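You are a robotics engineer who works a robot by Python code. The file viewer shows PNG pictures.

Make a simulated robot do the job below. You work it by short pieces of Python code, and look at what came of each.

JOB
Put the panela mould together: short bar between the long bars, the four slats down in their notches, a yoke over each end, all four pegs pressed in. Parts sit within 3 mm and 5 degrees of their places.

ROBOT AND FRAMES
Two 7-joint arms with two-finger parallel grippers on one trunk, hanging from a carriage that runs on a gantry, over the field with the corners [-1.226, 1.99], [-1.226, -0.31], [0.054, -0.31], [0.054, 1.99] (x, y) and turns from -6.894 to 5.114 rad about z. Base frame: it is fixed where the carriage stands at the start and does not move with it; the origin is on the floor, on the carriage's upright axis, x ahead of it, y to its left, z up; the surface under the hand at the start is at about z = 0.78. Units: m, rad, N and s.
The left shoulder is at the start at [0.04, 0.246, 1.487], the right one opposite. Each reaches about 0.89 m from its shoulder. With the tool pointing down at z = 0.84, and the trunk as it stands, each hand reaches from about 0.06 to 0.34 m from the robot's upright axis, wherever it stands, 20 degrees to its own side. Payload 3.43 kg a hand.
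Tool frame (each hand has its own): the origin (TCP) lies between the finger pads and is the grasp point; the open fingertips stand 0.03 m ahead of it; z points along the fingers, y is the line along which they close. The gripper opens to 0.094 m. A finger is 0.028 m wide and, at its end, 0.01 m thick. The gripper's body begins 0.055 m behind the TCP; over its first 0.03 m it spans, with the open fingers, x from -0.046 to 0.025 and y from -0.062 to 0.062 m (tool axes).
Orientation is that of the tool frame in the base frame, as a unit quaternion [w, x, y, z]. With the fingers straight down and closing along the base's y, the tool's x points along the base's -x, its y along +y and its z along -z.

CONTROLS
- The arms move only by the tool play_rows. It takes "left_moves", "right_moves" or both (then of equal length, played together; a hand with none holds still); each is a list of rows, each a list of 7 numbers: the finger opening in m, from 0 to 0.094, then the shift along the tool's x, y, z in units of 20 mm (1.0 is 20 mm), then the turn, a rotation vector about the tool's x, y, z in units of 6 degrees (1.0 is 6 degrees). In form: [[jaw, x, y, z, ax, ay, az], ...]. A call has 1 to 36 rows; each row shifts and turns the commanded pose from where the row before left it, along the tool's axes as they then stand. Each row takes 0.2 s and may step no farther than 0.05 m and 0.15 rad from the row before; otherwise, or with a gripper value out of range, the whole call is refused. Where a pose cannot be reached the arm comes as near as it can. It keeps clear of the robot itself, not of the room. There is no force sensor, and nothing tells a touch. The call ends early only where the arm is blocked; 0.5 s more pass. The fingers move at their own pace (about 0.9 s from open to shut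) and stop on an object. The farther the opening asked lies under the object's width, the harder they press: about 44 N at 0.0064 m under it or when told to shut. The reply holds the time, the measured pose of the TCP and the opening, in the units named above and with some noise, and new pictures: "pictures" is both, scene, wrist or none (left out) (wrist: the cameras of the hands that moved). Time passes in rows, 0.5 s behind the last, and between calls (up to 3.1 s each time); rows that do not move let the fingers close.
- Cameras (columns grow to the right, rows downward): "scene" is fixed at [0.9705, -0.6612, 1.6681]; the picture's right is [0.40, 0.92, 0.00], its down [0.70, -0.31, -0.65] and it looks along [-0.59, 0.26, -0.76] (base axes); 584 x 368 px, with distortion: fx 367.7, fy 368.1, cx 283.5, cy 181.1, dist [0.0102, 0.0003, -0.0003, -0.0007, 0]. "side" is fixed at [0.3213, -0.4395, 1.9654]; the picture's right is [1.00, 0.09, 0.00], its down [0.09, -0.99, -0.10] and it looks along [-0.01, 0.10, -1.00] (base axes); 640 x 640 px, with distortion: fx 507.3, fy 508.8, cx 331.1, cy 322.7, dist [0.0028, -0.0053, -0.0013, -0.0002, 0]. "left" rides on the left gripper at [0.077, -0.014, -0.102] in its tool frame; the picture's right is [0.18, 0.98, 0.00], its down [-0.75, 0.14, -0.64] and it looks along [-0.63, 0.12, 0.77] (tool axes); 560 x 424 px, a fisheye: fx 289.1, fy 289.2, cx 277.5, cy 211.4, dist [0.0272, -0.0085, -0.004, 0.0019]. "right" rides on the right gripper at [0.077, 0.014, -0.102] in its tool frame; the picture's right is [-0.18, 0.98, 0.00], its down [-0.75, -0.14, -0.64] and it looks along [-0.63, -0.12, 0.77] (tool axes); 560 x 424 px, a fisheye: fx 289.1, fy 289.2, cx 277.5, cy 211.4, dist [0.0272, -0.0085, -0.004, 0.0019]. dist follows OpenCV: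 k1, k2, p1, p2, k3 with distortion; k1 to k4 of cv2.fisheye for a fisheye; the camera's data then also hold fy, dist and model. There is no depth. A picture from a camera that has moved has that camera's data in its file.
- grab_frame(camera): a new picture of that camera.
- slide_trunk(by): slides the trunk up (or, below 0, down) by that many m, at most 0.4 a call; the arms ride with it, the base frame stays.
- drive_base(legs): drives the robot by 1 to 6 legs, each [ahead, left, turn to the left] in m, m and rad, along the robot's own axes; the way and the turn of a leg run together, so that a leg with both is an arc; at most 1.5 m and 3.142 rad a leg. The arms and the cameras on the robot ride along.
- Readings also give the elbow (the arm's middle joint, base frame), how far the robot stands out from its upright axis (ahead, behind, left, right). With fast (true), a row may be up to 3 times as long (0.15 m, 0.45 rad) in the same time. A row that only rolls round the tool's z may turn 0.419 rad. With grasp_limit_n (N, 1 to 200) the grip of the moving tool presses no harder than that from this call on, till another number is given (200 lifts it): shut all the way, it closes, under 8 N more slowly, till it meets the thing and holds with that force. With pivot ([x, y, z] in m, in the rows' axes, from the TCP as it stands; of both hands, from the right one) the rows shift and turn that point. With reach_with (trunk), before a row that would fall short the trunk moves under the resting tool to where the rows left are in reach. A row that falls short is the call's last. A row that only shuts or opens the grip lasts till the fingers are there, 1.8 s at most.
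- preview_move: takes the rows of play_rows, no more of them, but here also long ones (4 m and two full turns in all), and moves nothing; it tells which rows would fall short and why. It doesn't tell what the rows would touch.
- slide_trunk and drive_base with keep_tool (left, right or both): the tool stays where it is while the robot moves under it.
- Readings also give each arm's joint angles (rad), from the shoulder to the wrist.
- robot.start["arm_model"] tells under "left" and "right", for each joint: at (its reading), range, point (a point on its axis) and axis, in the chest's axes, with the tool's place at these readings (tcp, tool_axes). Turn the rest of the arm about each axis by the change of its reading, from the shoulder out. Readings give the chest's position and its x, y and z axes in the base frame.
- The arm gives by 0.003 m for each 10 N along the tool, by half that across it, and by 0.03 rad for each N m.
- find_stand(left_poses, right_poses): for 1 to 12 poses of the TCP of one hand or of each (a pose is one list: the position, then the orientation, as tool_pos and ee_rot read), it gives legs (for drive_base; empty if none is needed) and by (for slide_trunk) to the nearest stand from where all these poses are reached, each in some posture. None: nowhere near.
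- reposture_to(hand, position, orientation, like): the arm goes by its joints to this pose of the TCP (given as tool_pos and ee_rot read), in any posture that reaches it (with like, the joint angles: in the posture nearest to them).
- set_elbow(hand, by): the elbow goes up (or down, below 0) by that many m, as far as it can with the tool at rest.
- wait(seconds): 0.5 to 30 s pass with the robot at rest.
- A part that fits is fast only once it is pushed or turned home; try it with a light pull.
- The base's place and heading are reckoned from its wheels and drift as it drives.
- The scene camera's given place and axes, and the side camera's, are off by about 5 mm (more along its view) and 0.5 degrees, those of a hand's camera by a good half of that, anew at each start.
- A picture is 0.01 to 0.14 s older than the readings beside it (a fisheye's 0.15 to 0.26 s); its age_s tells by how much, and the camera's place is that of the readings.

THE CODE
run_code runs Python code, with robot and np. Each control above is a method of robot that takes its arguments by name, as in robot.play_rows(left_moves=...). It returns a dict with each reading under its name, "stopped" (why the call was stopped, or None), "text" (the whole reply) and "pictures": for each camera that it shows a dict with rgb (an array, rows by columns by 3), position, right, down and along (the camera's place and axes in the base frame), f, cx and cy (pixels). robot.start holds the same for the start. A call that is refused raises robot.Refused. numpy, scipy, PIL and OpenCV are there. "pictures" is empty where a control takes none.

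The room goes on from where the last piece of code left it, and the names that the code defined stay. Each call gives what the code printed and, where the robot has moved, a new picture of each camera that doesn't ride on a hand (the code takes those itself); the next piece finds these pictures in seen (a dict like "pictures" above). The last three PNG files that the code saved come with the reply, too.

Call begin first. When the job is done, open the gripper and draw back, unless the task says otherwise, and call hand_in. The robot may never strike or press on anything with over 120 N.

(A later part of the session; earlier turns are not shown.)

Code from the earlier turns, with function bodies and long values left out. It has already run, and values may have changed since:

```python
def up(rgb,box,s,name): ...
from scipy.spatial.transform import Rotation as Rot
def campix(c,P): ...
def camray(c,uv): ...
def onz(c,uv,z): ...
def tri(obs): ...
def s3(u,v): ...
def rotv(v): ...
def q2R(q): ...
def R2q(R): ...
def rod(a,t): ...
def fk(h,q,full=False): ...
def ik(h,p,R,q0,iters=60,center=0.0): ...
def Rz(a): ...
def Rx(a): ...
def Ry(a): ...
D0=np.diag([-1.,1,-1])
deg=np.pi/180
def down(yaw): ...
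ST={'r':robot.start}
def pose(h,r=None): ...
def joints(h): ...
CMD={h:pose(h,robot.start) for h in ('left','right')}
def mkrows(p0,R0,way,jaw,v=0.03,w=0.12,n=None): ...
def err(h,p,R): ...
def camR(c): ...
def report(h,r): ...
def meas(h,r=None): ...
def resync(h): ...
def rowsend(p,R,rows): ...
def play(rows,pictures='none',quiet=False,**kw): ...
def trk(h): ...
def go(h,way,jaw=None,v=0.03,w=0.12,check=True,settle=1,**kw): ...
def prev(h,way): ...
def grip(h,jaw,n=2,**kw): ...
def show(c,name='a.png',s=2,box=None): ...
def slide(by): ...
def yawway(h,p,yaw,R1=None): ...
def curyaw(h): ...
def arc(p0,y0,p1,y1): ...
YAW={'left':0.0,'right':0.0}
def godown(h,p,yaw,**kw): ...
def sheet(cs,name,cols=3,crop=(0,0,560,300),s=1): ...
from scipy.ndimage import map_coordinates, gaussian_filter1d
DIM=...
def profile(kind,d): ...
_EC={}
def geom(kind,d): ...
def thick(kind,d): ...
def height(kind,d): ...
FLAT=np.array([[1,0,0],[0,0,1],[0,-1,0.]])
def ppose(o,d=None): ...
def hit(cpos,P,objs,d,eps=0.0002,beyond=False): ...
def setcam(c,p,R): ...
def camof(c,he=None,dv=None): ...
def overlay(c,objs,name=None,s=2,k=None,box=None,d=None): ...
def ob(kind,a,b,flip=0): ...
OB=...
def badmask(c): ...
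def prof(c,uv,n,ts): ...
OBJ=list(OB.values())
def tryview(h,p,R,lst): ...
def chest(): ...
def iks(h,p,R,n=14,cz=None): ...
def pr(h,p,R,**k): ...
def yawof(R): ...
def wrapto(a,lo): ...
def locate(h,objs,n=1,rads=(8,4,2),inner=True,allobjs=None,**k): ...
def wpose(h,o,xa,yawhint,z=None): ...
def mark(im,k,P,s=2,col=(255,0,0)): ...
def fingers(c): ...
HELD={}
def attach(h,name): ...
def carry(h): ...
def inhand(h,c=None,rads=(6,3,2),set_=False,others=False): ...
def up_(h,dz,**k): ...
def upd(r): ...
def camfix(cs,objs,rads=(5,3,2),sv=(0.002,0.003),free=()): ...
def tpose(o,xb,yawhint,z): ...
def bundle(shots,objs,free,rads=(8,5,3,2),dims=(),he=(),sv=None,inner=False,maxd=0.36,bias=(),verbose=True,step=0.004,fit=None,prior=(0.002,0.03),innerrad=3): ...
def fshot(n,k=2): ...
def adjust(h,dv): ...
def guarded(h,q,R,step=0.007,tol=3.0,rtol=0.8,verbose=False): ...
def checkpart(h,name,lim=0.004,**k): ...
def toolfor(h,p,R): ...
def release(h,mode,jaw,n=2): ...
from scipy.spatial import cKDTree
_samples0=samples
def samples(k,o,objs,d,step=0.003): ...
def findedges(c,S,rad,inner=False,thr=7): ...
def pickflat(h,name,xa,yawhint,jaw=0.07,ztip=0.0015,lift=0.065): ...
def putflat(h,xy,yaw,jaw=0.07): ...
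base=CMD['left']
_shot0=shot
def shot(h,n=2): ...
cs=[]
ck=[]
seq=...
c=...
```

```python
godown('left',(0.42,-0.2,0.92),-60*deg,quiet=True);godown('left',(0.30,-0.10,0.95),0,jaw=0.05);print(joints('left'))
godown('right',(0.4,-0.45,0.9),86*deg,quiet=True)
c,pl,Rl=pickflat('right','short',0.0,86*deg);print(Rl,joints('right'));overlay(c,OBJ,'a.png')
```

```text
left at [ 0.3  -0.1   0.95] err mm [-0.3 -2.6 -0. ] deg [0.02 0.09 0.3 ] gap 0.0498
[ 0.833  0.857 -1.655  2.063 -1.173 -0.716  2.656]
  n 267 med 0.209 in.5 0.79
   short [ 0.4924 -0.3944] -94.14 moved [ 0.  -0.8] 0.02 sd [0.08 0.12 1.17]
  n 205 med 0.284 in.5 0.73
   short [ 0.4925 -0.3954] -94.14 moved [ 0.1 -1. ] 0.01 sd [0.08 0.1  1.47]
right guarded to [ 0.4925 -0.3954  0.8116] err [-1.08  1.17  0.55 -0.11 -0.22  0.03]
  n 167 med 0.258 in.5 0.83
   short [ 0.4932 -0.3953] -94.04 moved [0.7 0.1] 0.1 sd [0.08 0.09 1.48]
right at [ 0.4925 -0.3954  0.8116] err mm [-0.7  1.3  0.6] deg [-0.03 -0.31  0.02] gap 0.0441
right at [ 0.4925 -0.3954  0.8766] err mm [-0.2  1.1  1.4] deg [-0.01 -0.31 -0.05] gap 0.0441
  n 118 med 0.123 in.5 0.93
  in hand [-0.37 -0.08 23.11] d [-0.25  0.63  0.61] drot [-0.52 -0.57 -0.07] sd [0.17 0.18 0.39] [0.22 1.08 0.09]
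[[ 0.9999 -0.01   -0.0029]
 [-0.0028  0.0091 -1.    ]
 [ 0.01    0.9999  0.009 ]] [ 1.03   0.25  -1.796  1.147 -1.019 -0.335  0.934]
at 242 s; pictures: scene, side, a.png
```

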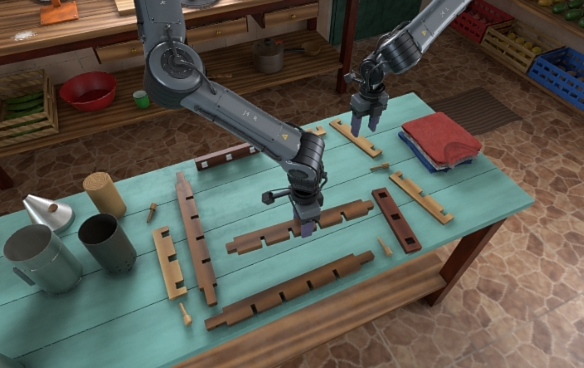

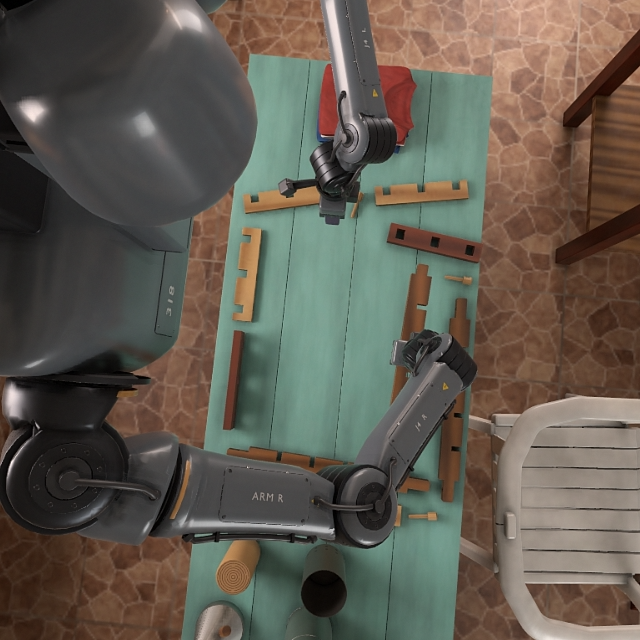

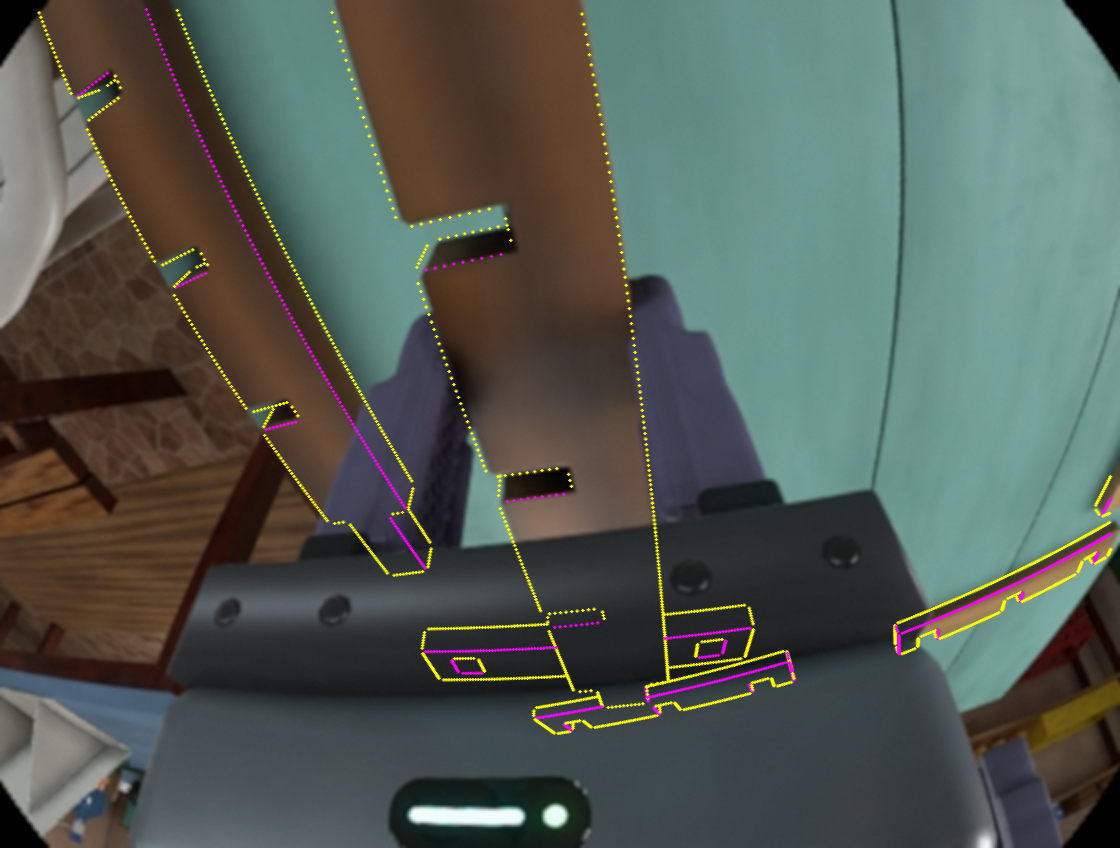

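```python
def snap(h,pl,y0=True):
    H=HELD[h];H['R']=np.round(H['R']);p=np.array(pl,float)
    if y0:p[1]=0
    H['p']=p;carry(h)
snap('right',[pl[0],0,0.0228])
HC=np.array([0.36,-0.305,0.94])
def hoA(A,center=HC):
    s=1 if A=='right' else -1
    for yw in (0,180*s):
        tR=Rx(s*45*deg)@down(yw*deg);Rp=tR@HELD[A]['R']
        if Rp[2,2]>0.5:break
    q,_=toolfor(A,center,Rp);return q,tR,yw*deg
def hoB(A,B,dx,zb,yawB,back=0.0):
    # dx: offset of B from the part's centre along base x; zb: TCP height in part coords
    p,R=ppose(carry(A));X=R[:,0]*np.sign(R[0,0]);Z=R[:,2]
    tx=-X if abs(yawB)<1 else X;tz=-Z;tR=np.stack([tx,np.cross(tz,tx),tz],1)
    return p+dx*X+(zb+back)*Z,tR
q,tR,yw=hoA('right');print(q,yw/deg)
godown('right',(0.40,-0.40,0.92),yw,v=0.025,w=0.1,quiet=True);go('right',(q,tR),w=0.1,v=0.025);print(joints('right'))
qb,Rb=hoB('right','left',-0.06,0.0115,0,back=0.08);go('left',(qb,Rb));print(joints('left'))
qg,_=hoB('right','left',-0.06,0.0115,0);print(prev('left',(qg,Rb)))
cl=shot('left');cr=shot('right');overlay(cl,OBJ,'a.png');overlay(cr,OBJ,'b.png')
```

```text
[ 0.3604 -0.3211  0.9561] 180.0
right at [ 0.3604 -0.3211  0.9561] err mm [-0.7  0.9  1.2] deg [ 0.04 -0.25  0.26] gap 0.0441
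[ 1.115  0.621 -2.145  1.82  -0.124 -0.086 -0.716]
left at [ 0.3    -0.2403  1.0047] err mm [0.9 0.2 0.6] deg [-0.16 -0.05  0.02] gap 0.0498
[ 0.644  0.969 -1.545  2.103 -0.471 -0.208  2.175]
every row is in reach
at 251 s; pictures: scene, side, a.png, b.png
```

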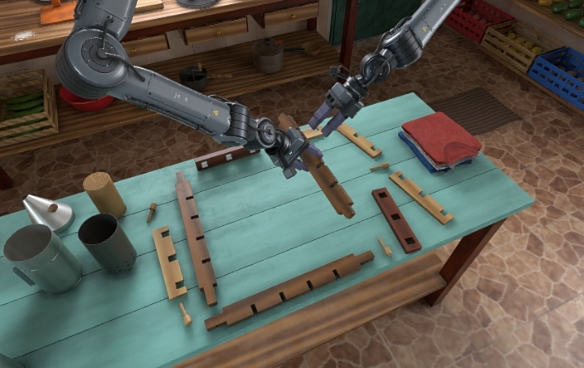

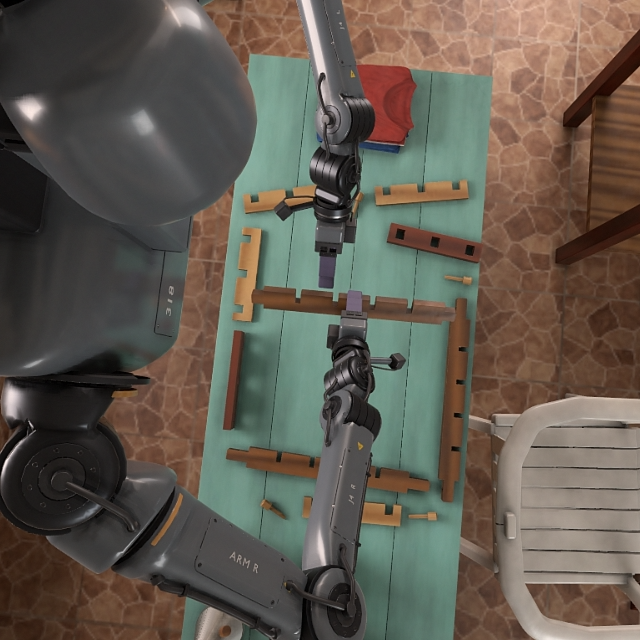

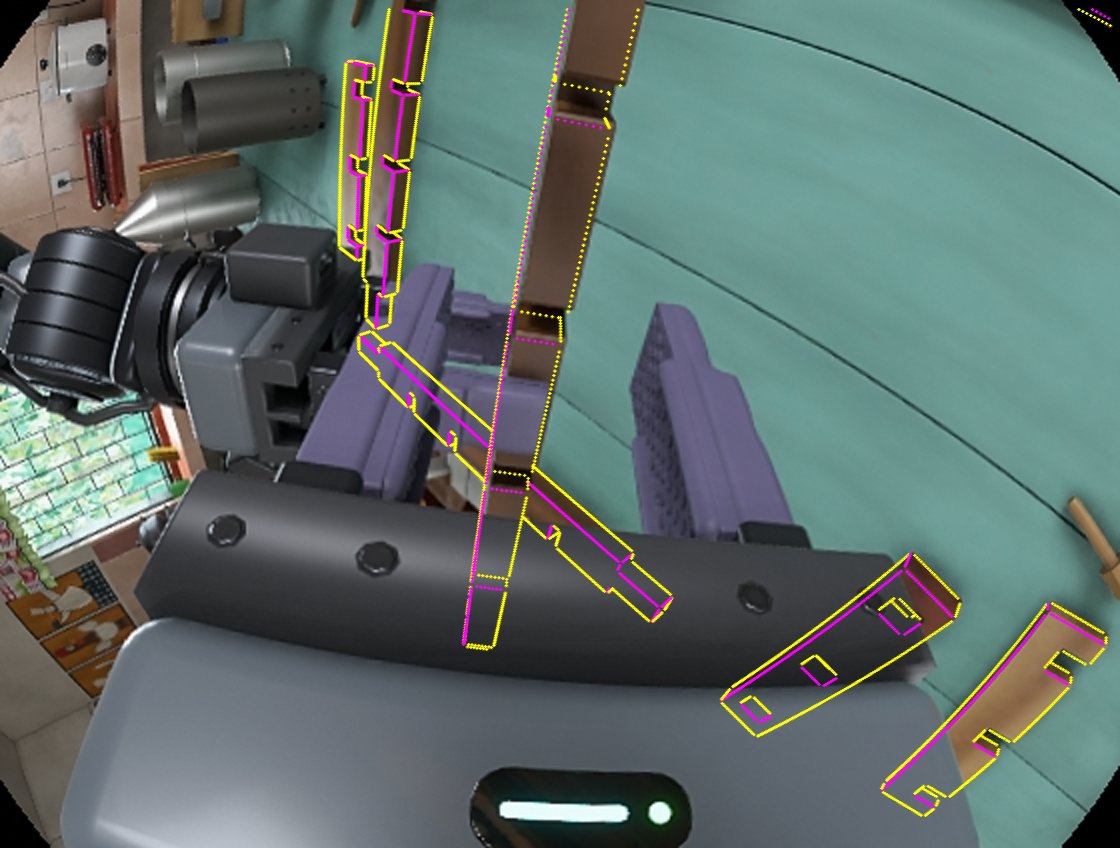

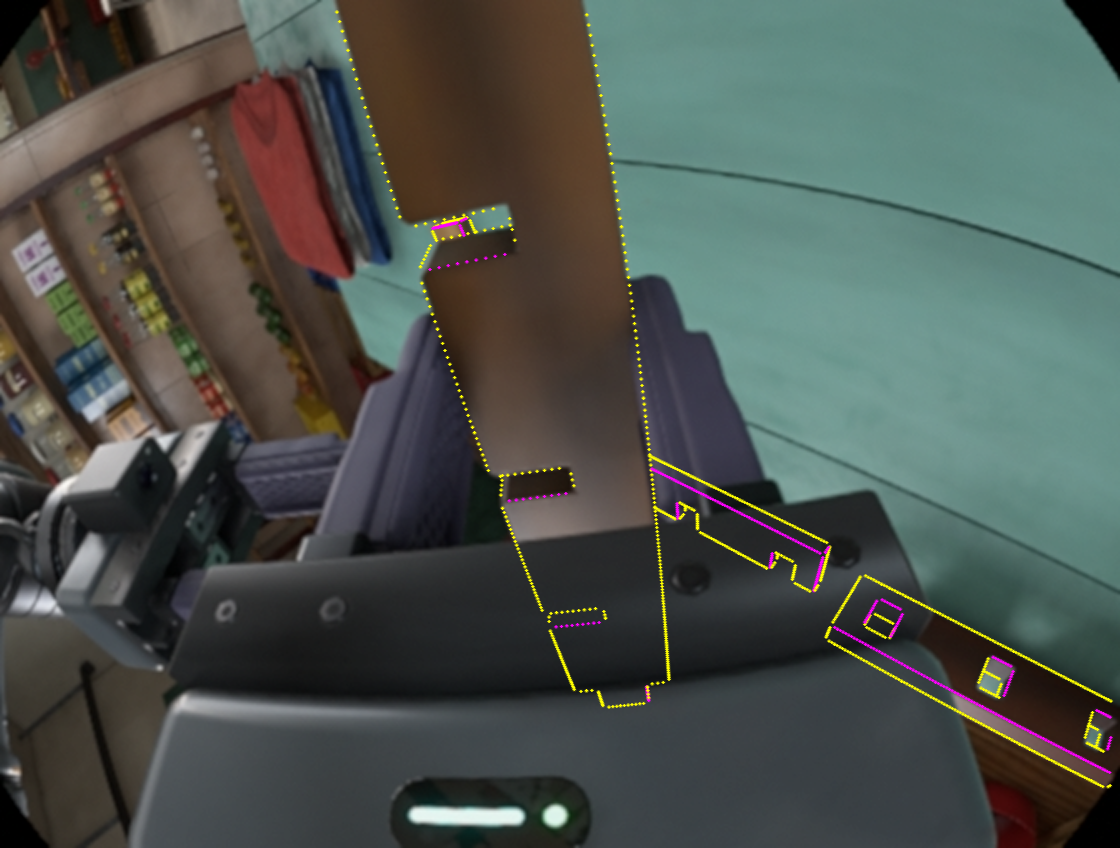

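```python
def fitheld(o,cs,prior=(.002,.002,.002,.004,.004,.004),rads=(6,3,2),**k):
    o['prior']=list(prior);bundle(cs,OBJ,[o],rads=rads,inner=True,step=0.002,**k);o.pop('prior');return ppose(o)
def rel(h,p,R):
    tp,tR=CMD[h];return tR.T@(p-tp),tR.T@R
def rotoff(Rl): return np.round(Rot.from_matrix(Rl@np.round(Rl).T).as_rotvec()/deg,2)
def handover(A,B,dx,zb,yawB,want):
    name=HELD[A]['name']
    qg,Rb=hoB(A,B,dx,zb,yawB);q1,_=hoB(A,B,dx,zb,yawB,back=0.047)
    go(B,(q1,Rb),v=0.015,quiet=True);c=shot(B);p,R=fitheld(carry(A),[c]);pl,Rl=rel(B,p,R);print('standoff',np.round(pl*1000,2),rotoff(Rl))
    if abs(pl[1])>0.005:raise RuntimeError('off')
    qg=qg+Rb[:,1]*pl[1];guarded(B,qg,Rb,step=0.016)
    c=shot(B);p,R=fitheld(carry(A),[c]);pl,Rl=rel(B,p,R);print('in place',np.round(pl*1000,2),rotoff(Rl))
    if abs(pl[1])>0.0009:
        go(B,(CMD[B][0]+Rb[:,1]*pl[1],Rb),quiet=True);c=shot(B);p,R=fitheld(carry(A),[c]);pl,Rl=rel(B,p,R);print('in place',np.round(pl*1000,2),rotoff(Rl))
    r=grip(B,0.0)
    if not want[0]<r[B+'_finger_gap']<want[1]:raise RuntimeError('bad grip')
    print('A err',np.round(trk(A),2))
    HELD[B]=dict(name=name,p=pl*np.array([1,0,1]),R=np.round(Rl));grip(A,0.075,quiet=True);HELD.pop(A)
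    go(A,(CMD[A][0]-CMD[A][1][:,2]*0.07,CMD[A][1]),v=0.015,quiet=True)
    ca=shot(A);cb=shot(B);p,R=fitheld(carry(B),[ca,cb],prior=(.002,.0005,.002,.015,.015,.015),sv=(0.0007,0.003));pl,Rl=rel(B,p,R)
    print('held by',B,np.round(pl*1000,2),rotoff(Rl),'sd',np.round(OB[name]['sd'][:3]*1000,2),np.round(OB[name]['sd'][3:]/deg,2),np.round(ca['dv'],4),np.round(cb['dv'],4))
    return ca,cb,pl,Rl
ca,cb,pl,Rl=handover('right','left',-0.06,0.0115,0,(0.016,0.025));overlay(ca,OBJ,'a.png');overlay(cb,OBJ,'b.png')
```

```text
n 82 med 0.075 in.5 0.95
standoff [-58.5    1.96  56.51] [ 0.04 -0.03 -0.03]
left guarded to [ 0.3    -0.2955  0.9467] err [-0.61 -1.44  0.34 -0.19 -0.04 -0.03]
  n 79 med 0.147 in.5 0.71
in place [-60.65   0.21  12.79] [ 0.12  0.11 -0.11]
left at [ 0.3    -0.2955  0.9467] err mm [-0.6 -0.8  0.5] deg [-0.14 -0.11  0.02] gap 0.0218
A err [-1.44  0.07  0.21 -0.03 -0.21  0.23]
  n 305 med 0.145 in.5 0.87
held by left [-59.08  -0.53  12.44] [ 0.46  0.34 -0.25] sd [0.51 0.38 0.54] [0.28 0.17 0.17] [-0.      0.0005 -0.0011 -0.0009 -0.0009 -0.0016] [ 0.0002 -0.0003  0.001   0.0004 -0.0005  0.0014]
at 261 s; pictures: scene, side, a.png, b.png
```

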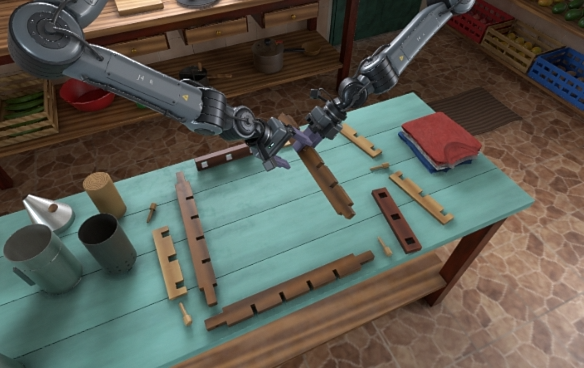

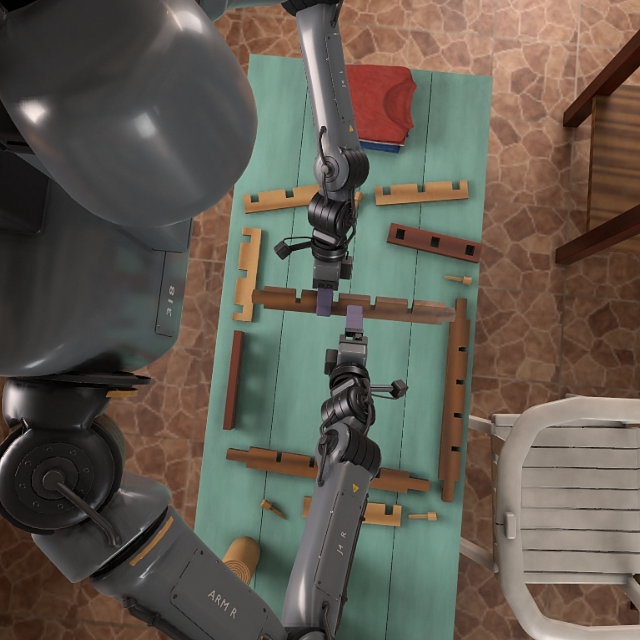

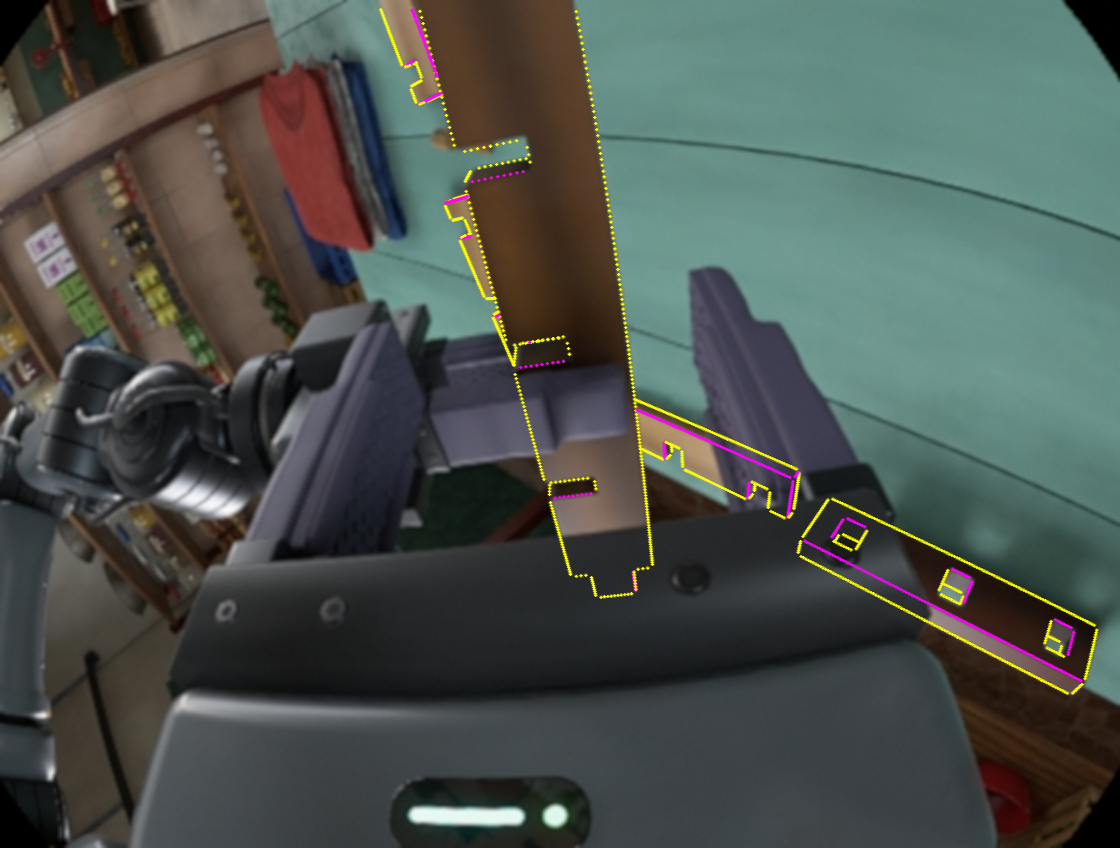

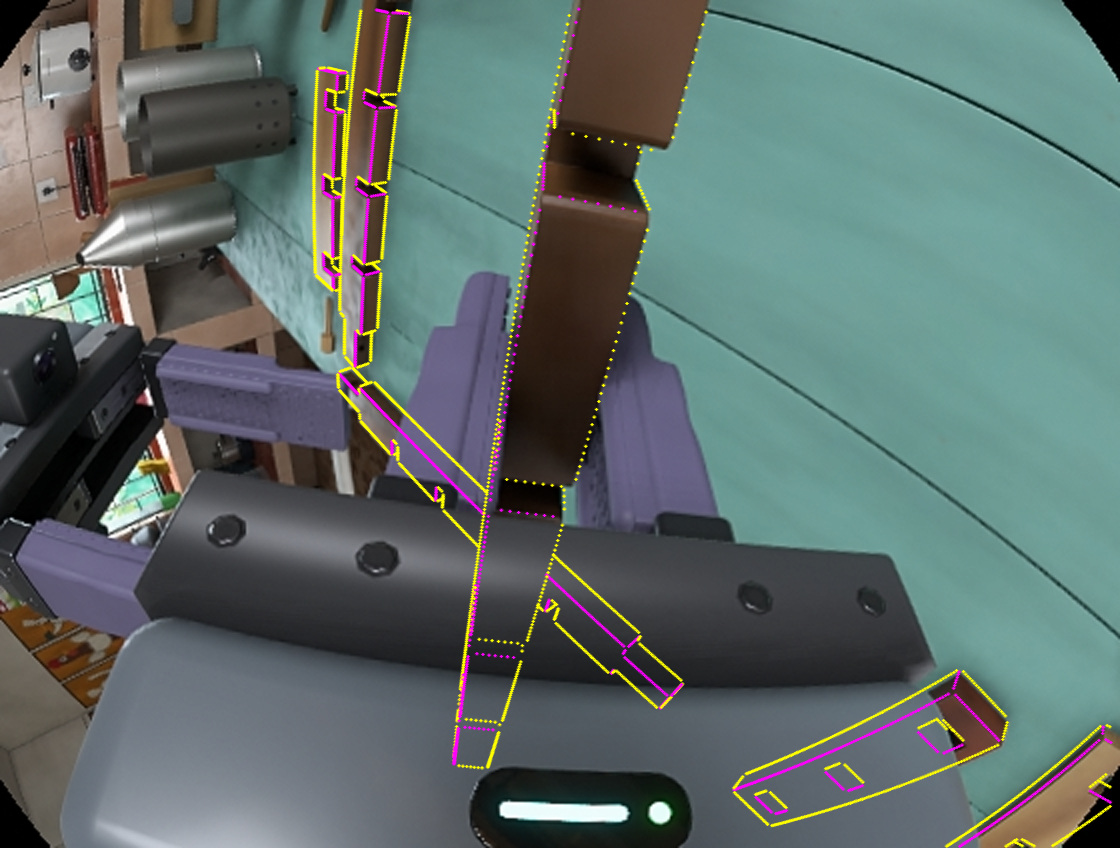

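```python
DIM['ch']=0.0015;DIM['cs']=0.0015
_profile0=profile
def profile(kind,d):
    PP,B,t=_profile0(kind,d)
    if kind=='yoke':return PP,B,t
    P=PP[0];Q=[];n=len(P)
    for i,(x,z) in enumerate(P):
        if kind=='slat':c=d['cs'] if (abs(z+d['Hs']/2)<1e-9 and abs(x)<d['Lsl']-.005) else 0
        else:c=d['ch'] if ((abs(z-d['H']/2)<1e-9 and abs(x)<d['Lb']-.005) or abs(x)>d['Lb']+.005) else 0
        if c==0:Q.append((x,z));continue
        for j in(i-1,(i+1)%n):
            v=np.array(P[j])-(x,z);Q.append(tuple(np.array((x,z))+c*v/np.linalg.norm(v)))
    return [Q],B,t
_EC.clear()
def _samples0(k,o,objs,d,step=0.003):
    E,N,B=geom(o['kind'],d);p,R=ppose(o,d);ei=[];fr=[]
    for i,e in enumerate(E):
        L=np.linalg.norm(e[1]-e[0])
        if not N[i].any() or L<0.004:continue
        n=max(1,int((L-0.005)/step)+1)
        f=np.array([.5]) if n==1 else np.linspace(.0025/L,1-.0025/L,n);ei+=[i]*n;fr+=list(f)
    ei=np.array(ei);fr=np.array(fr)
    P=(E[ei,0]+fr[:,None]*(E[ei,1]-E[ei,0]))@R.T+p;V=k['position']-P;dist=np.linalg.norm(V,axis=1);V/=dist[:,None]
    f0=((N[ei,0]@R.T)*V).sum(1);f1=((N[ei,1]@R.T)*V).sum(1)
    uv=campix(k,P);ok=((f0>0)|(f1>0))&(uv[:,0]>4)&(uv[:,1]>4)&(uv[:,0]<2*k['cx'])&(uv[:,1]<2*k['cy'])&((-V)@k['along']>0.2)
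    ok[ok]=~hit(k['position'],P[ok],objs,d)
    ei,fr,P,uv,f0,f1,dist=[a[ok] for a in(ei,fr,P,uv,f0,f1,dist)]
    T=(E[ei,1]-E[ei,0])@R.T;T/=np.linalg.norm(T,axis=1)[:,None]
    t=campix(k,P+T*1e-4)-uv;tl=np.linalg.norm(t,axis=1);t/=tl[:,None];n=np.stack([t[:,1],-t[:,0]],1)
    out=campix(k,P+((N[ei,0]+N[ei,1])@R.T)*1e-4)-uv;n*=np.sign((n*out).sum(1)+1e-12)[:,None]
    return dict(ei=ei,fr=fr,P=P,uv=uv,n=n,sil=(f0>0)!=(f1>0),dist=dist,tl=tl/1e-4)
cb.pop('dv');p,R=fitheld(carry('left'),[cb],prior=(.002,.0005,.002,.01,.003,.01));pl,Rl=rel('left',p,R);print(pl,rotoff(Rl),OB['short']['sd'])
overlay(cb,OBJ,'a.png',6,box=(230,0,380,150))
HELD['left'].update(p=np.array([pl[0],0,pl[2]]))
MC=np.array([0.30,-0.34])
go('right',(np.array([0.34,-0.55,0.97]),down(np.pi)),quiet=True);YAW['right']=np.pi;godown('right',(0.34,-0.68,0.95),np.pi,quiet=True)
go('left',(np.array([0.30,-0.28,0.93]),D0),w=0.08,quiet=True);YAW['left']=0
godown('left',(0.30,-0.281,0.88),-90*deg,w=0.08);print(joints('left'))
carry('left');c=shot('left');overlay(c,OBJ,'b.png')
```

```text
n 62 med 0.138 in.5 0.81
[-0.0594  0.      0.0119] [ 0.43 -0.02 -0.05] [0.0002 0.0003 0.0003 0.0039 0.0026 0.003 ]
left at [ 0.3   -0.281  0.88 ] err mm [0.6 0.2 0.1] deg [0.17 0.01 0.21] gap 0.0218
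[ 0.972  0.194 -1.998  1.618 -1.044 -0.611  1.396]
at 272 s; pictures: scene, side, a.png, b.png
```

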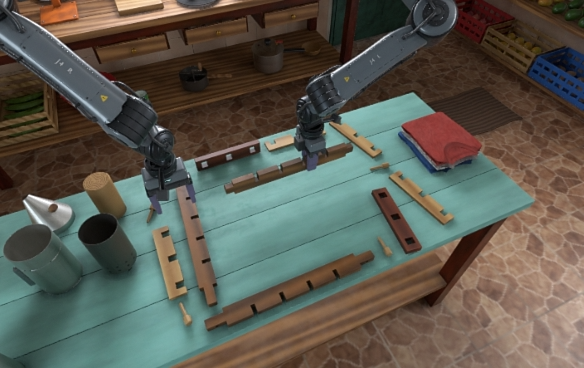

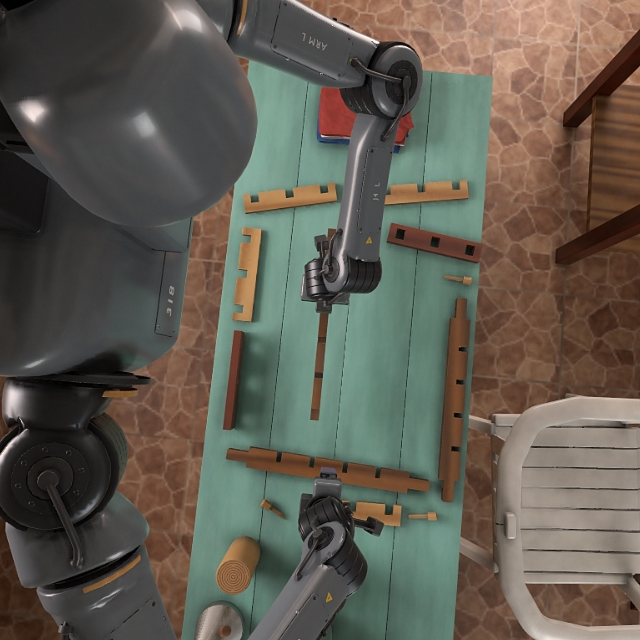

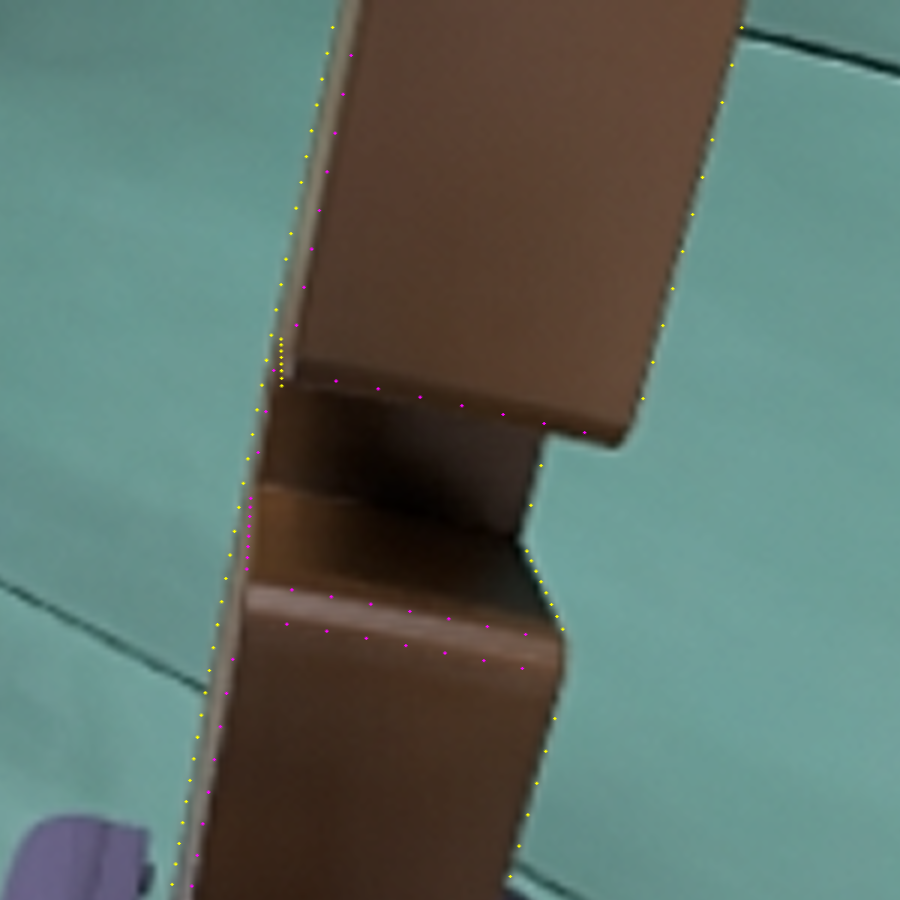

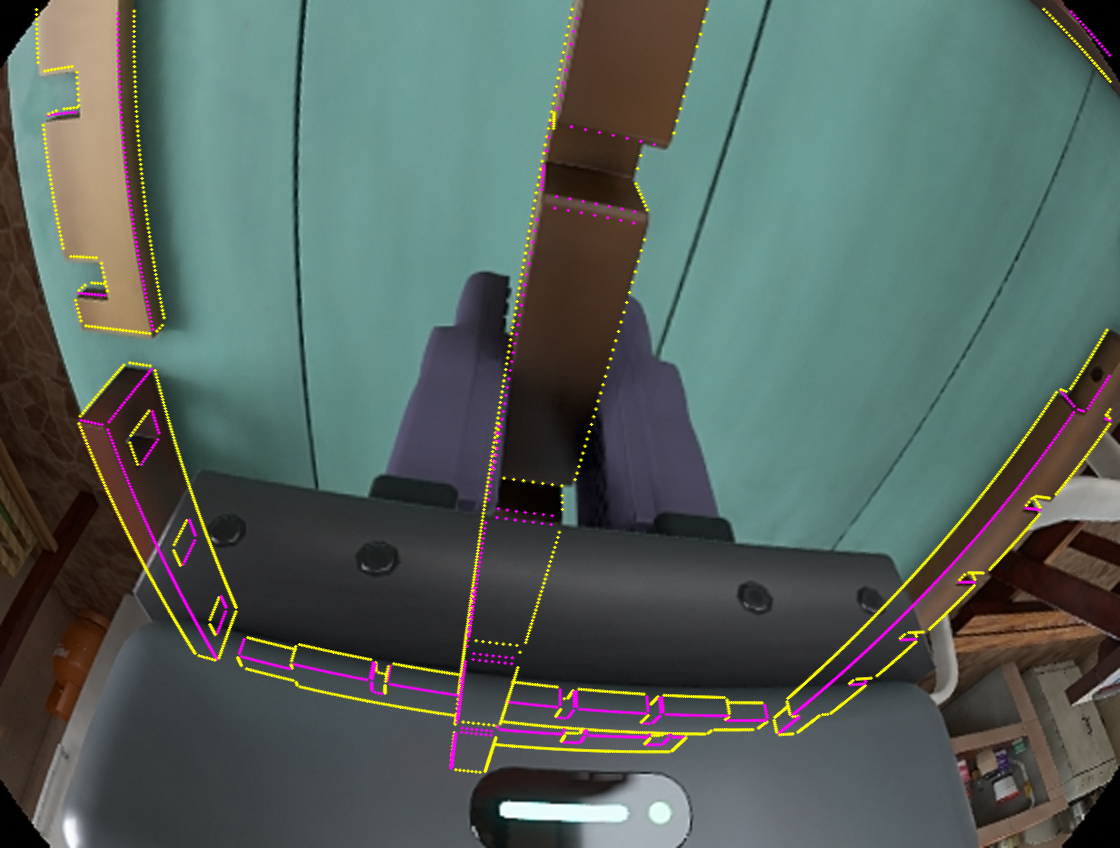

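```python
o=carry('left');p,R=fitheld(o,[fshot('scene'),fshot('side')],prior=(.002,.002,.002,.02,.003,.01),rads=(3,2,1.5));pl,Rl=rel('left',p,R);print(pl,rotoff(Rl),o['sd'])
def standR(h,yaw):
    R=CMD[h][1]@HELD[h]['R'];a=np.arctan2(R[1,0],R[0,0]);return Rz(yaw+np.pi*np.round((a-yaw)/np.pi))
ZS=DIM['z0']+0.0225
q,Rt=toolfor('left',[MC[0],MC[1],ZS],standR('left',90*deg));print(q)
go('left',(q+[0,0,0.01],Rt),v=0.012);guarded('left',q,Rt,step=0.005,verbose=True)
o=carry('left');p,R=fitheld(o,[fshot('scene'),fshot('side')],prior=(.002,.002,.002,.02,.003,.01),rads=(3,2,1.5));print(p,R)
release('left','stand',0.04);c0=locate('left',[OB['short']]);up_('left',0.055,v=0.012);c=locate('left',[OB['short']]);overlay(c,OBJ,'a.png')
```

```text
n 933 med 0.2 in.5 0.86
[-0.0579  0.0001  0.0111] [ 0.04 -0.32 -0.5 ] [0.0002 0.0002 0.0004 0.0029 0.0029 0.0015]
[ 0.3    -0.2806  0.8145]
left at [ 0.3    -0.2806  0.8245] err mm [0.9 1.1 1.6] deg [ 0.19 -0.01  0.31] gap 0.0218
left at [ 0.3    -0.2806  0.8195] err mm [0.4 1.4 1.6] deg [0.16 0.04 0.26] gap 0.0218
left at [ 0.3    -0.2806  0.8145] err mm [0.1 0.4 1.3] deg [0.16 0.06 0.24] gap 0.0218
left guarded to [ 0.3    -0.2806  0.8145] err [0.13 0.4  1.34 0.16 0.06 0.24]
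  n 874 med 0.151 in.5 0.91
[ 0.3005 -0.338   0.8046] [[ 0.0046  1.      0.0007]
 [-1.      0.0046  0.0007]
 [ 0.0007 -0.0007  1.    ]]
left at [ 0.3    -0.2806  0.8145] err mm [0.5 0.7 1.6] deg [-0.23  0.22  0.21] gap 0.0398
  n 93 med 0.432 in.5 0.55
   short [ 0.2993 -0.3392] -89.96 moved [-0.7  0.8] 0.04 sd [0.2  0.07 1.91]
left at [ 0.3    -0.2806  0.8695] err mm [0.2 1.9 2.2] deg [-0.28  0.19  0.29] gap 0.0398
  n 142 med 0.383 in.5 0.54
   short [ 0.2995 -0.3392] -90.12 moved [0.3 0. ] -0.16 sd [0.13 0.12 1.47]
at 280 s; pictures: scene, side, a.png
```

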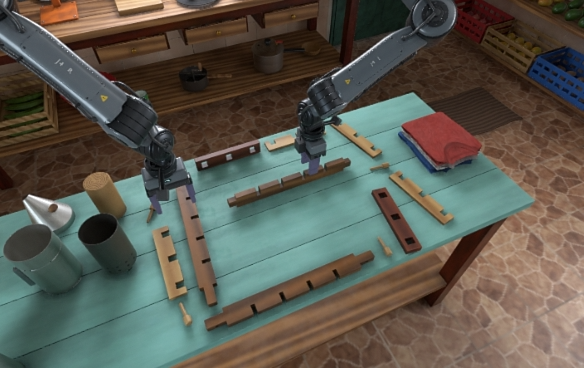

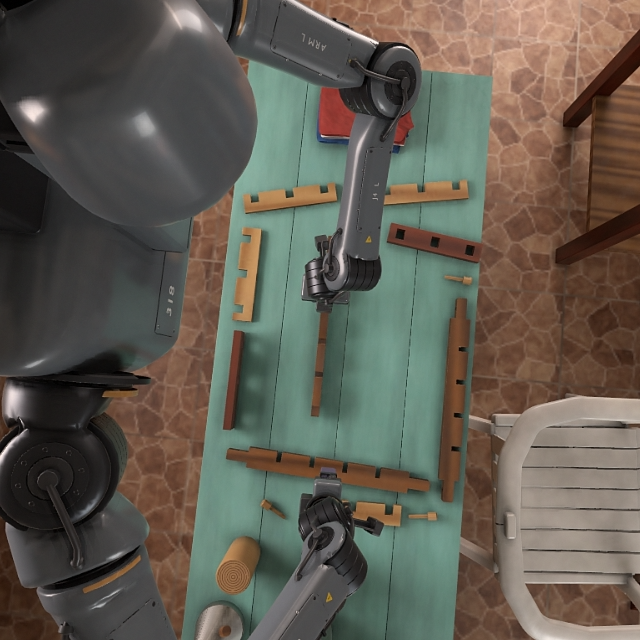

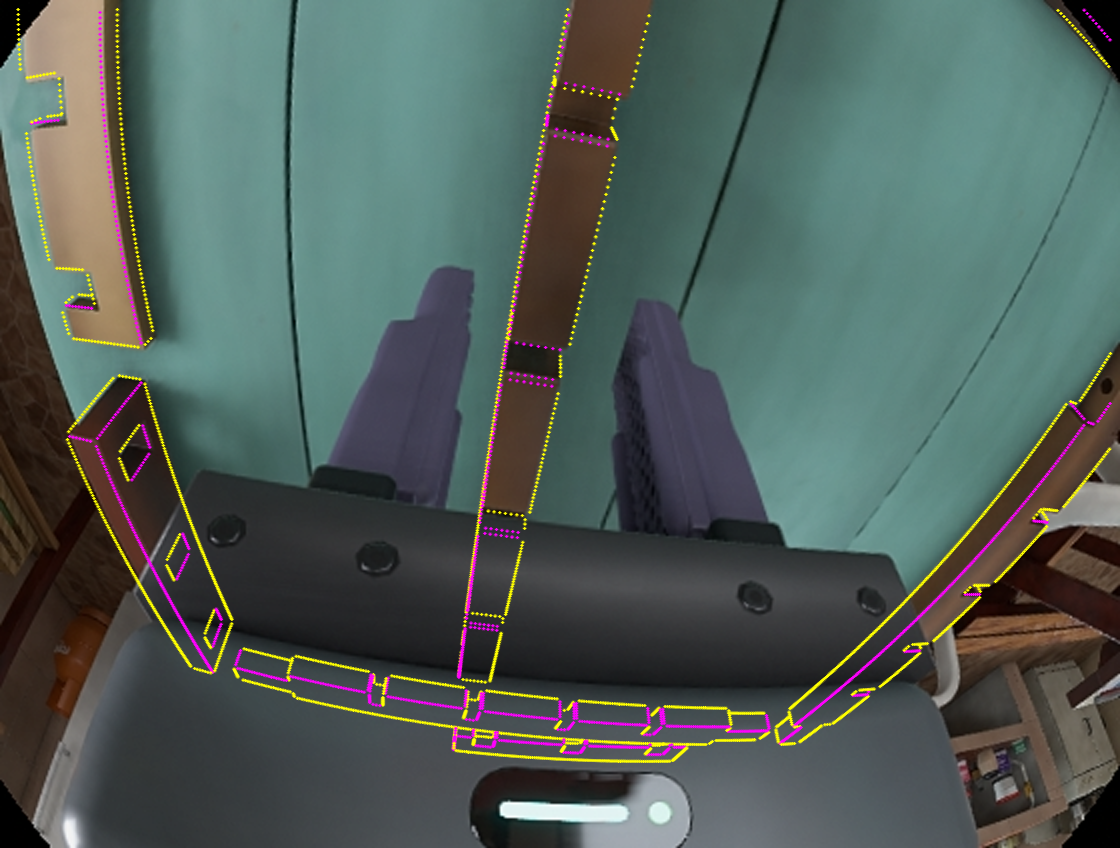

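```python
adjust('left',np.array([0,0.0006,0.0013,-0.2*deg,0.1*deg,0.25*deg]))
up_('left',0.05,quiet=True);godown('left',(0.30,-0.10,0.96),0,jaw=0.05,quiet=True)
c,pl,Rl=pickflat('right','longA',0.0,180*deg);print(joints('right'));snap('right',[pl[0],0,0.0228])
q,tR,yw=hoA('right');print(q,yw/deg)
godown('right',(0.36,-0.55,0.93),yw,v=0.025,w=0.1,quiet=True);go('right',(q,tR),w=0.1,v=0.025);print(joints('right'))
qb,Rb=hoB('right','left',-0.06,0.0115,0,back=0.08);go('left',(qb,Rb));print(joints('left'))
cl=shot('left');overlay(cl,OBJ,'a.png')
```

```text
n 221 med 0.285 in.5 0.79
   long [ 0.3405 -0.6605] -3.64 moved [-0.1 -0.2] -0.18 sd [0.14 0.08 1.26]
  n 167 med 0.27 in.5 0.86
   long [ 0.3418 -0.6614] -3.8 moved [ 1.3 -0.9] -0.16 sd [0.09 0.08 1.62]
right guarded to [ 0.3418 -0.6614  0.8116] err [ 0.1   0.35  0.56 -0.2  -0.14 -0.01]
  n 137 med 0.252 in.5 0.82
   long [ 0.3407 -0.6614] -3.5 moved [-1.1 -0. ] 0.31 sd [0.09 0.09 1.59]
right at [ 0.3418 -0.6614  0.8116] err mm [0.3 0.4 0.6] deg [-0.18 -0.17  0.01] gap 0.0445
right at [ 0.3418 -0.6614  0.8766] err mm [0.8 0.6 0.4] deg [-0.21 -0.16 -0.01] gap 0.0445
  n 107 med 0.063 in.5 0.87
  in hand [-0.61 -0.04 21.96] d [ 0.47 -0.13 -0.54] drot [ 0.38 -0.51  0.05] sd [0.2  0.17 0.35] [1.01 0.22 0.09]
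[ 1.096  1.007 -2.14   1.737 -0.623 -0.387 -0.895]
[ 0.3606 -0.3211  0.9561] 180.0
right at [ 0.3606 -0.3211  0.9561] err mm [ 1. -0. -1.] deg [-0.12 -0.38  0.16] gap 0.0445
[ 0.944  0.686 -1.895  1.81  -0.291 -0.105 -0.827]
left at [ 0.3    -0.2403  1.0047] err mm [-1.7  1.2 -0.7] deg [0.12 0.05 0.08] gap 0.0499
[ 0.717  0.972 -1.641  2.11  -0.426 -0.208  2.194]
at 302 s; pictures: scene, side, a.png
```

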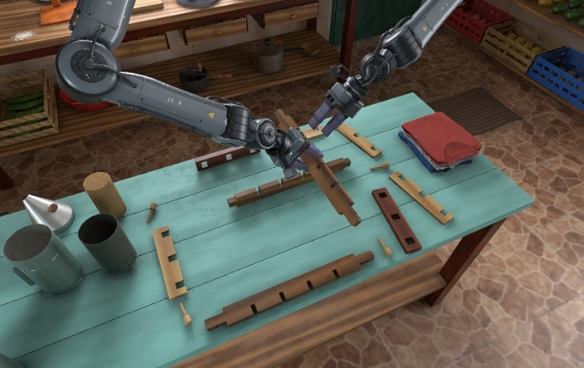

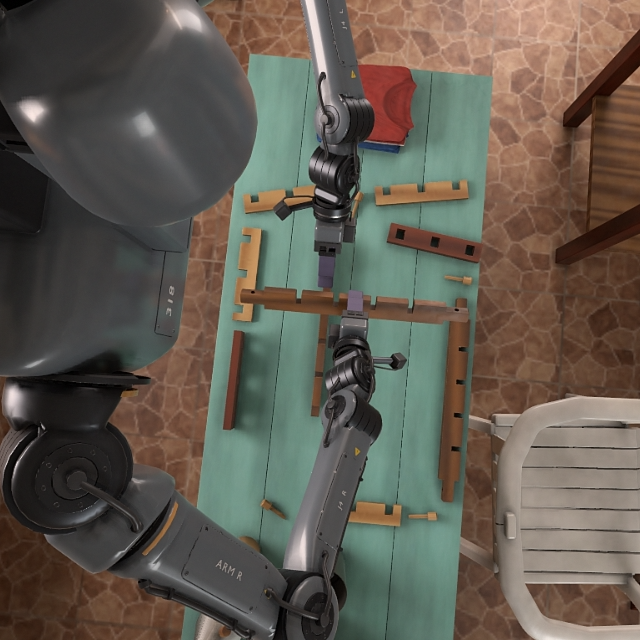

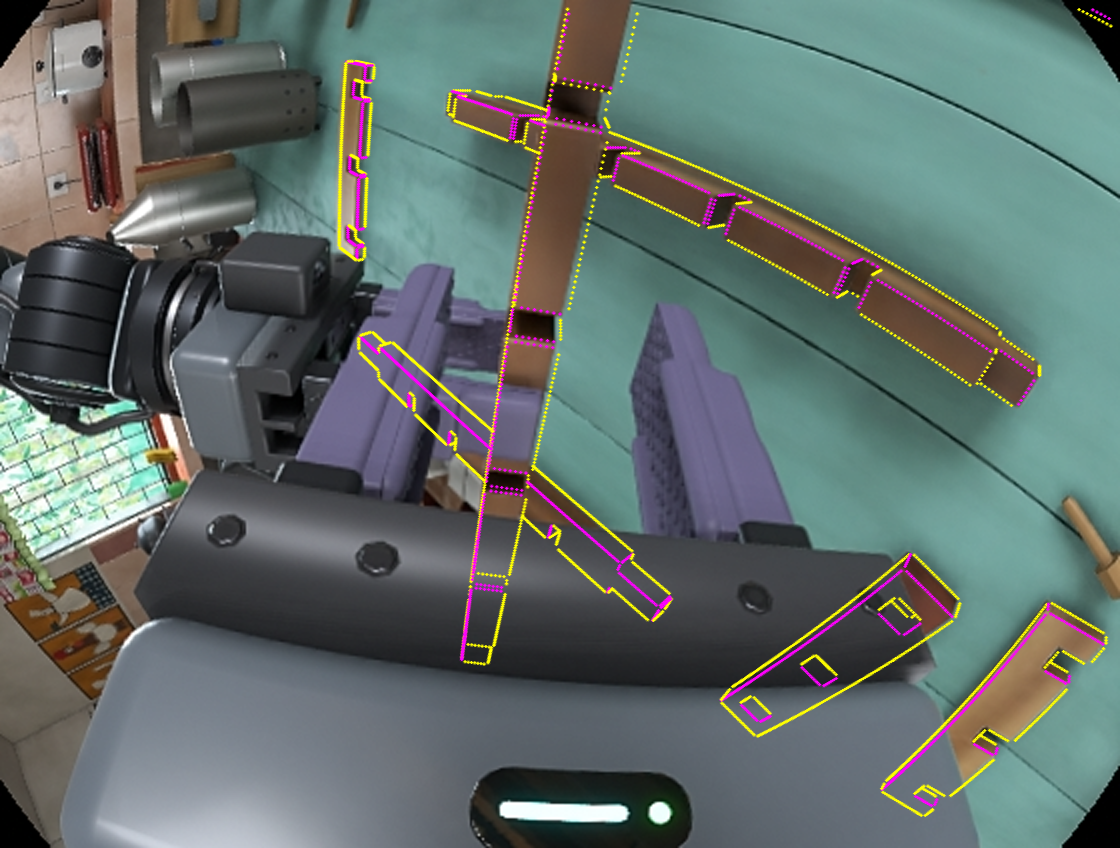

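```python
ca,cb,pl,Rl=handover('right','left',-0.06,0.0115,0,(0.016,0.025))
def ownfit(h,c=None,prior=(.002,.0005,.002,.01,.003,.01),keeprot=True):
    c=c or shot(h);c.pop('dv',None);o=carry(h);p,R=fitheld(o,[c],prior=prior);pl,Rl=rel(h,p,R);print('  own',np.round(pl*1000,2),rotoff(Rl),np.round(o['sd'][:3]*1000,2),np.round(o['sd'][3:]/deg,2))
    HELD[h].update(p=pl)
    if keeprot:HELD[h].update(R=Rl)
    carry(h);return c
go('right',(np.array([0.34,-0.55,0.97]),down(np.pi)),quiet=True);YAW['right']=np.pi;godown('right',(0.42,-0.66,0.95),np.pi,quiet=True)
go('left',(np.array([0.28,-0.28,0.93]),D0),w=0.08,quiet=True);YAW['left']=0
godown('left',(0.217,-0.281,0.90),-90*deg,w=0.08);print(joints('left'))
ownfit('left',prior=(.002,.0005,.002,.003,.01,.01))
def target(ref,dx,dy):
    p,R=ppose(OB[ref]);a=np.arctan2(R[1,0],R[0,0]);ey=R[:,0]*np.sign(R[1,0]);ex=np.array([ey[1],-ey[0],0]);return p+dx*ex+dy*ey,np.arctan2(ey[1],ey[0])
tp,ta=target('short',-0.083,0)
q,Rt=toolfor('left',tp,standR('left',ta));print(q)
go('left',(q+[0,0,0.05],Rt),v=0.012,quiet=True);go('left',(q+[0,0,0.005],Rt),v=0.012)
def actual(h,refs,c=None,sv=(0.001,0.004),rads=(5,3,2),verbose=True):
    c=c or shot(h);c.pop('dv',None)
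    if h in HELD:carry(h)
    bundle([c],OBJ,[],fit=[OB[k] for k in refs],rads=rads,sv=sv,inner=True,step=0.002,verbose=verbose);dv=c['dv'];p,R=CMD[h]
    if verbose:print('  dv',np.round(dv[:3]*1000,2),np.round(dv[3:]/deg,2))
    p=p+dv[:3];R=rotv(dv[3:])@R
    if h in HELD:
        H=HELD[h];p,R=p+R@H['p'],R@H['R'];OB[H['name']].update(v=np.r_[p,0,0,0],R0=R)
    return c,p,R
c,p,R=actual('left',['short']);print((p-tp)*1000,Rot.from_matrix(R@standR('left',ta).T).as_rotvec()/deg);overlay(c,OBJ,'a.png')
```

```text
n 115 med 0.22 in.5 0.89
standoff [-60.79  -0.66  59.01] [-0.01 -0.04 -0.13]
left guarded to [ 0.3    -0.2973  0.9486] err [-0.65  0.48  0.44  0.1  -0.15 -0.03]
  n 76 med 0.151 in.5 0.8
in place [-61.16  -0.6   12.27] [ 0.05 -0.13 -0.14]
left at [ 0.3    -0.2973  0.9486] err mm [-0.1  0.7  0.5] deg [ 0.27  0.04 -0.11] gap 0.022
A err [ 0.37  1.07  0.57 -0.06 -0.16  0.19]
  n 304 med 0.275 in.5 0.77
held by left [-60.68  -0.09  12.02] [ 0.23 -0.06 -0.09] sd [0.51 0.38 0.54] [0.25 0.16 0.18] [-0.0001 -0.0003 -0.0001 -0.0002 -0.0016  0.0008] [ 0.0002  0.0001  0.0001 -0.0001  0.0016 -0.0007]
left at [ 0.217 -0.281  0.9  ] err mm [-0.8  1.3 -0.3] deg [ 0.11  0.14 -0.23] gap 0.022
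[ 0.944  0.154 -2.08   1.81  -1.121 -0.738  1.646]
  n 101 med 0.242 in.5 0.66
  own [-60.78  -0.03  12.74] [ 0.45 -0.18 -0.04] [0.25 0.16 0.41] [0.16 0.19 0.13]
[ 0.2166 -0.2783  0.8155]
left at [ 0.2166 -0.2783  0.8205] err mm [-0.9  0.7 -0.2] deg [0.2  0.14 0.07] gap 0.022
  n 240 med 0.251 in.5 0.7
  dv [ 0.16 -0.29  0.02] [ 0.29  0.19 -0.21]
[-0.1063 -0.2263  4.7101] [ 0.2904  0.1909 -0.2097]
at 327 s; pictures: scene, side, a.png
```

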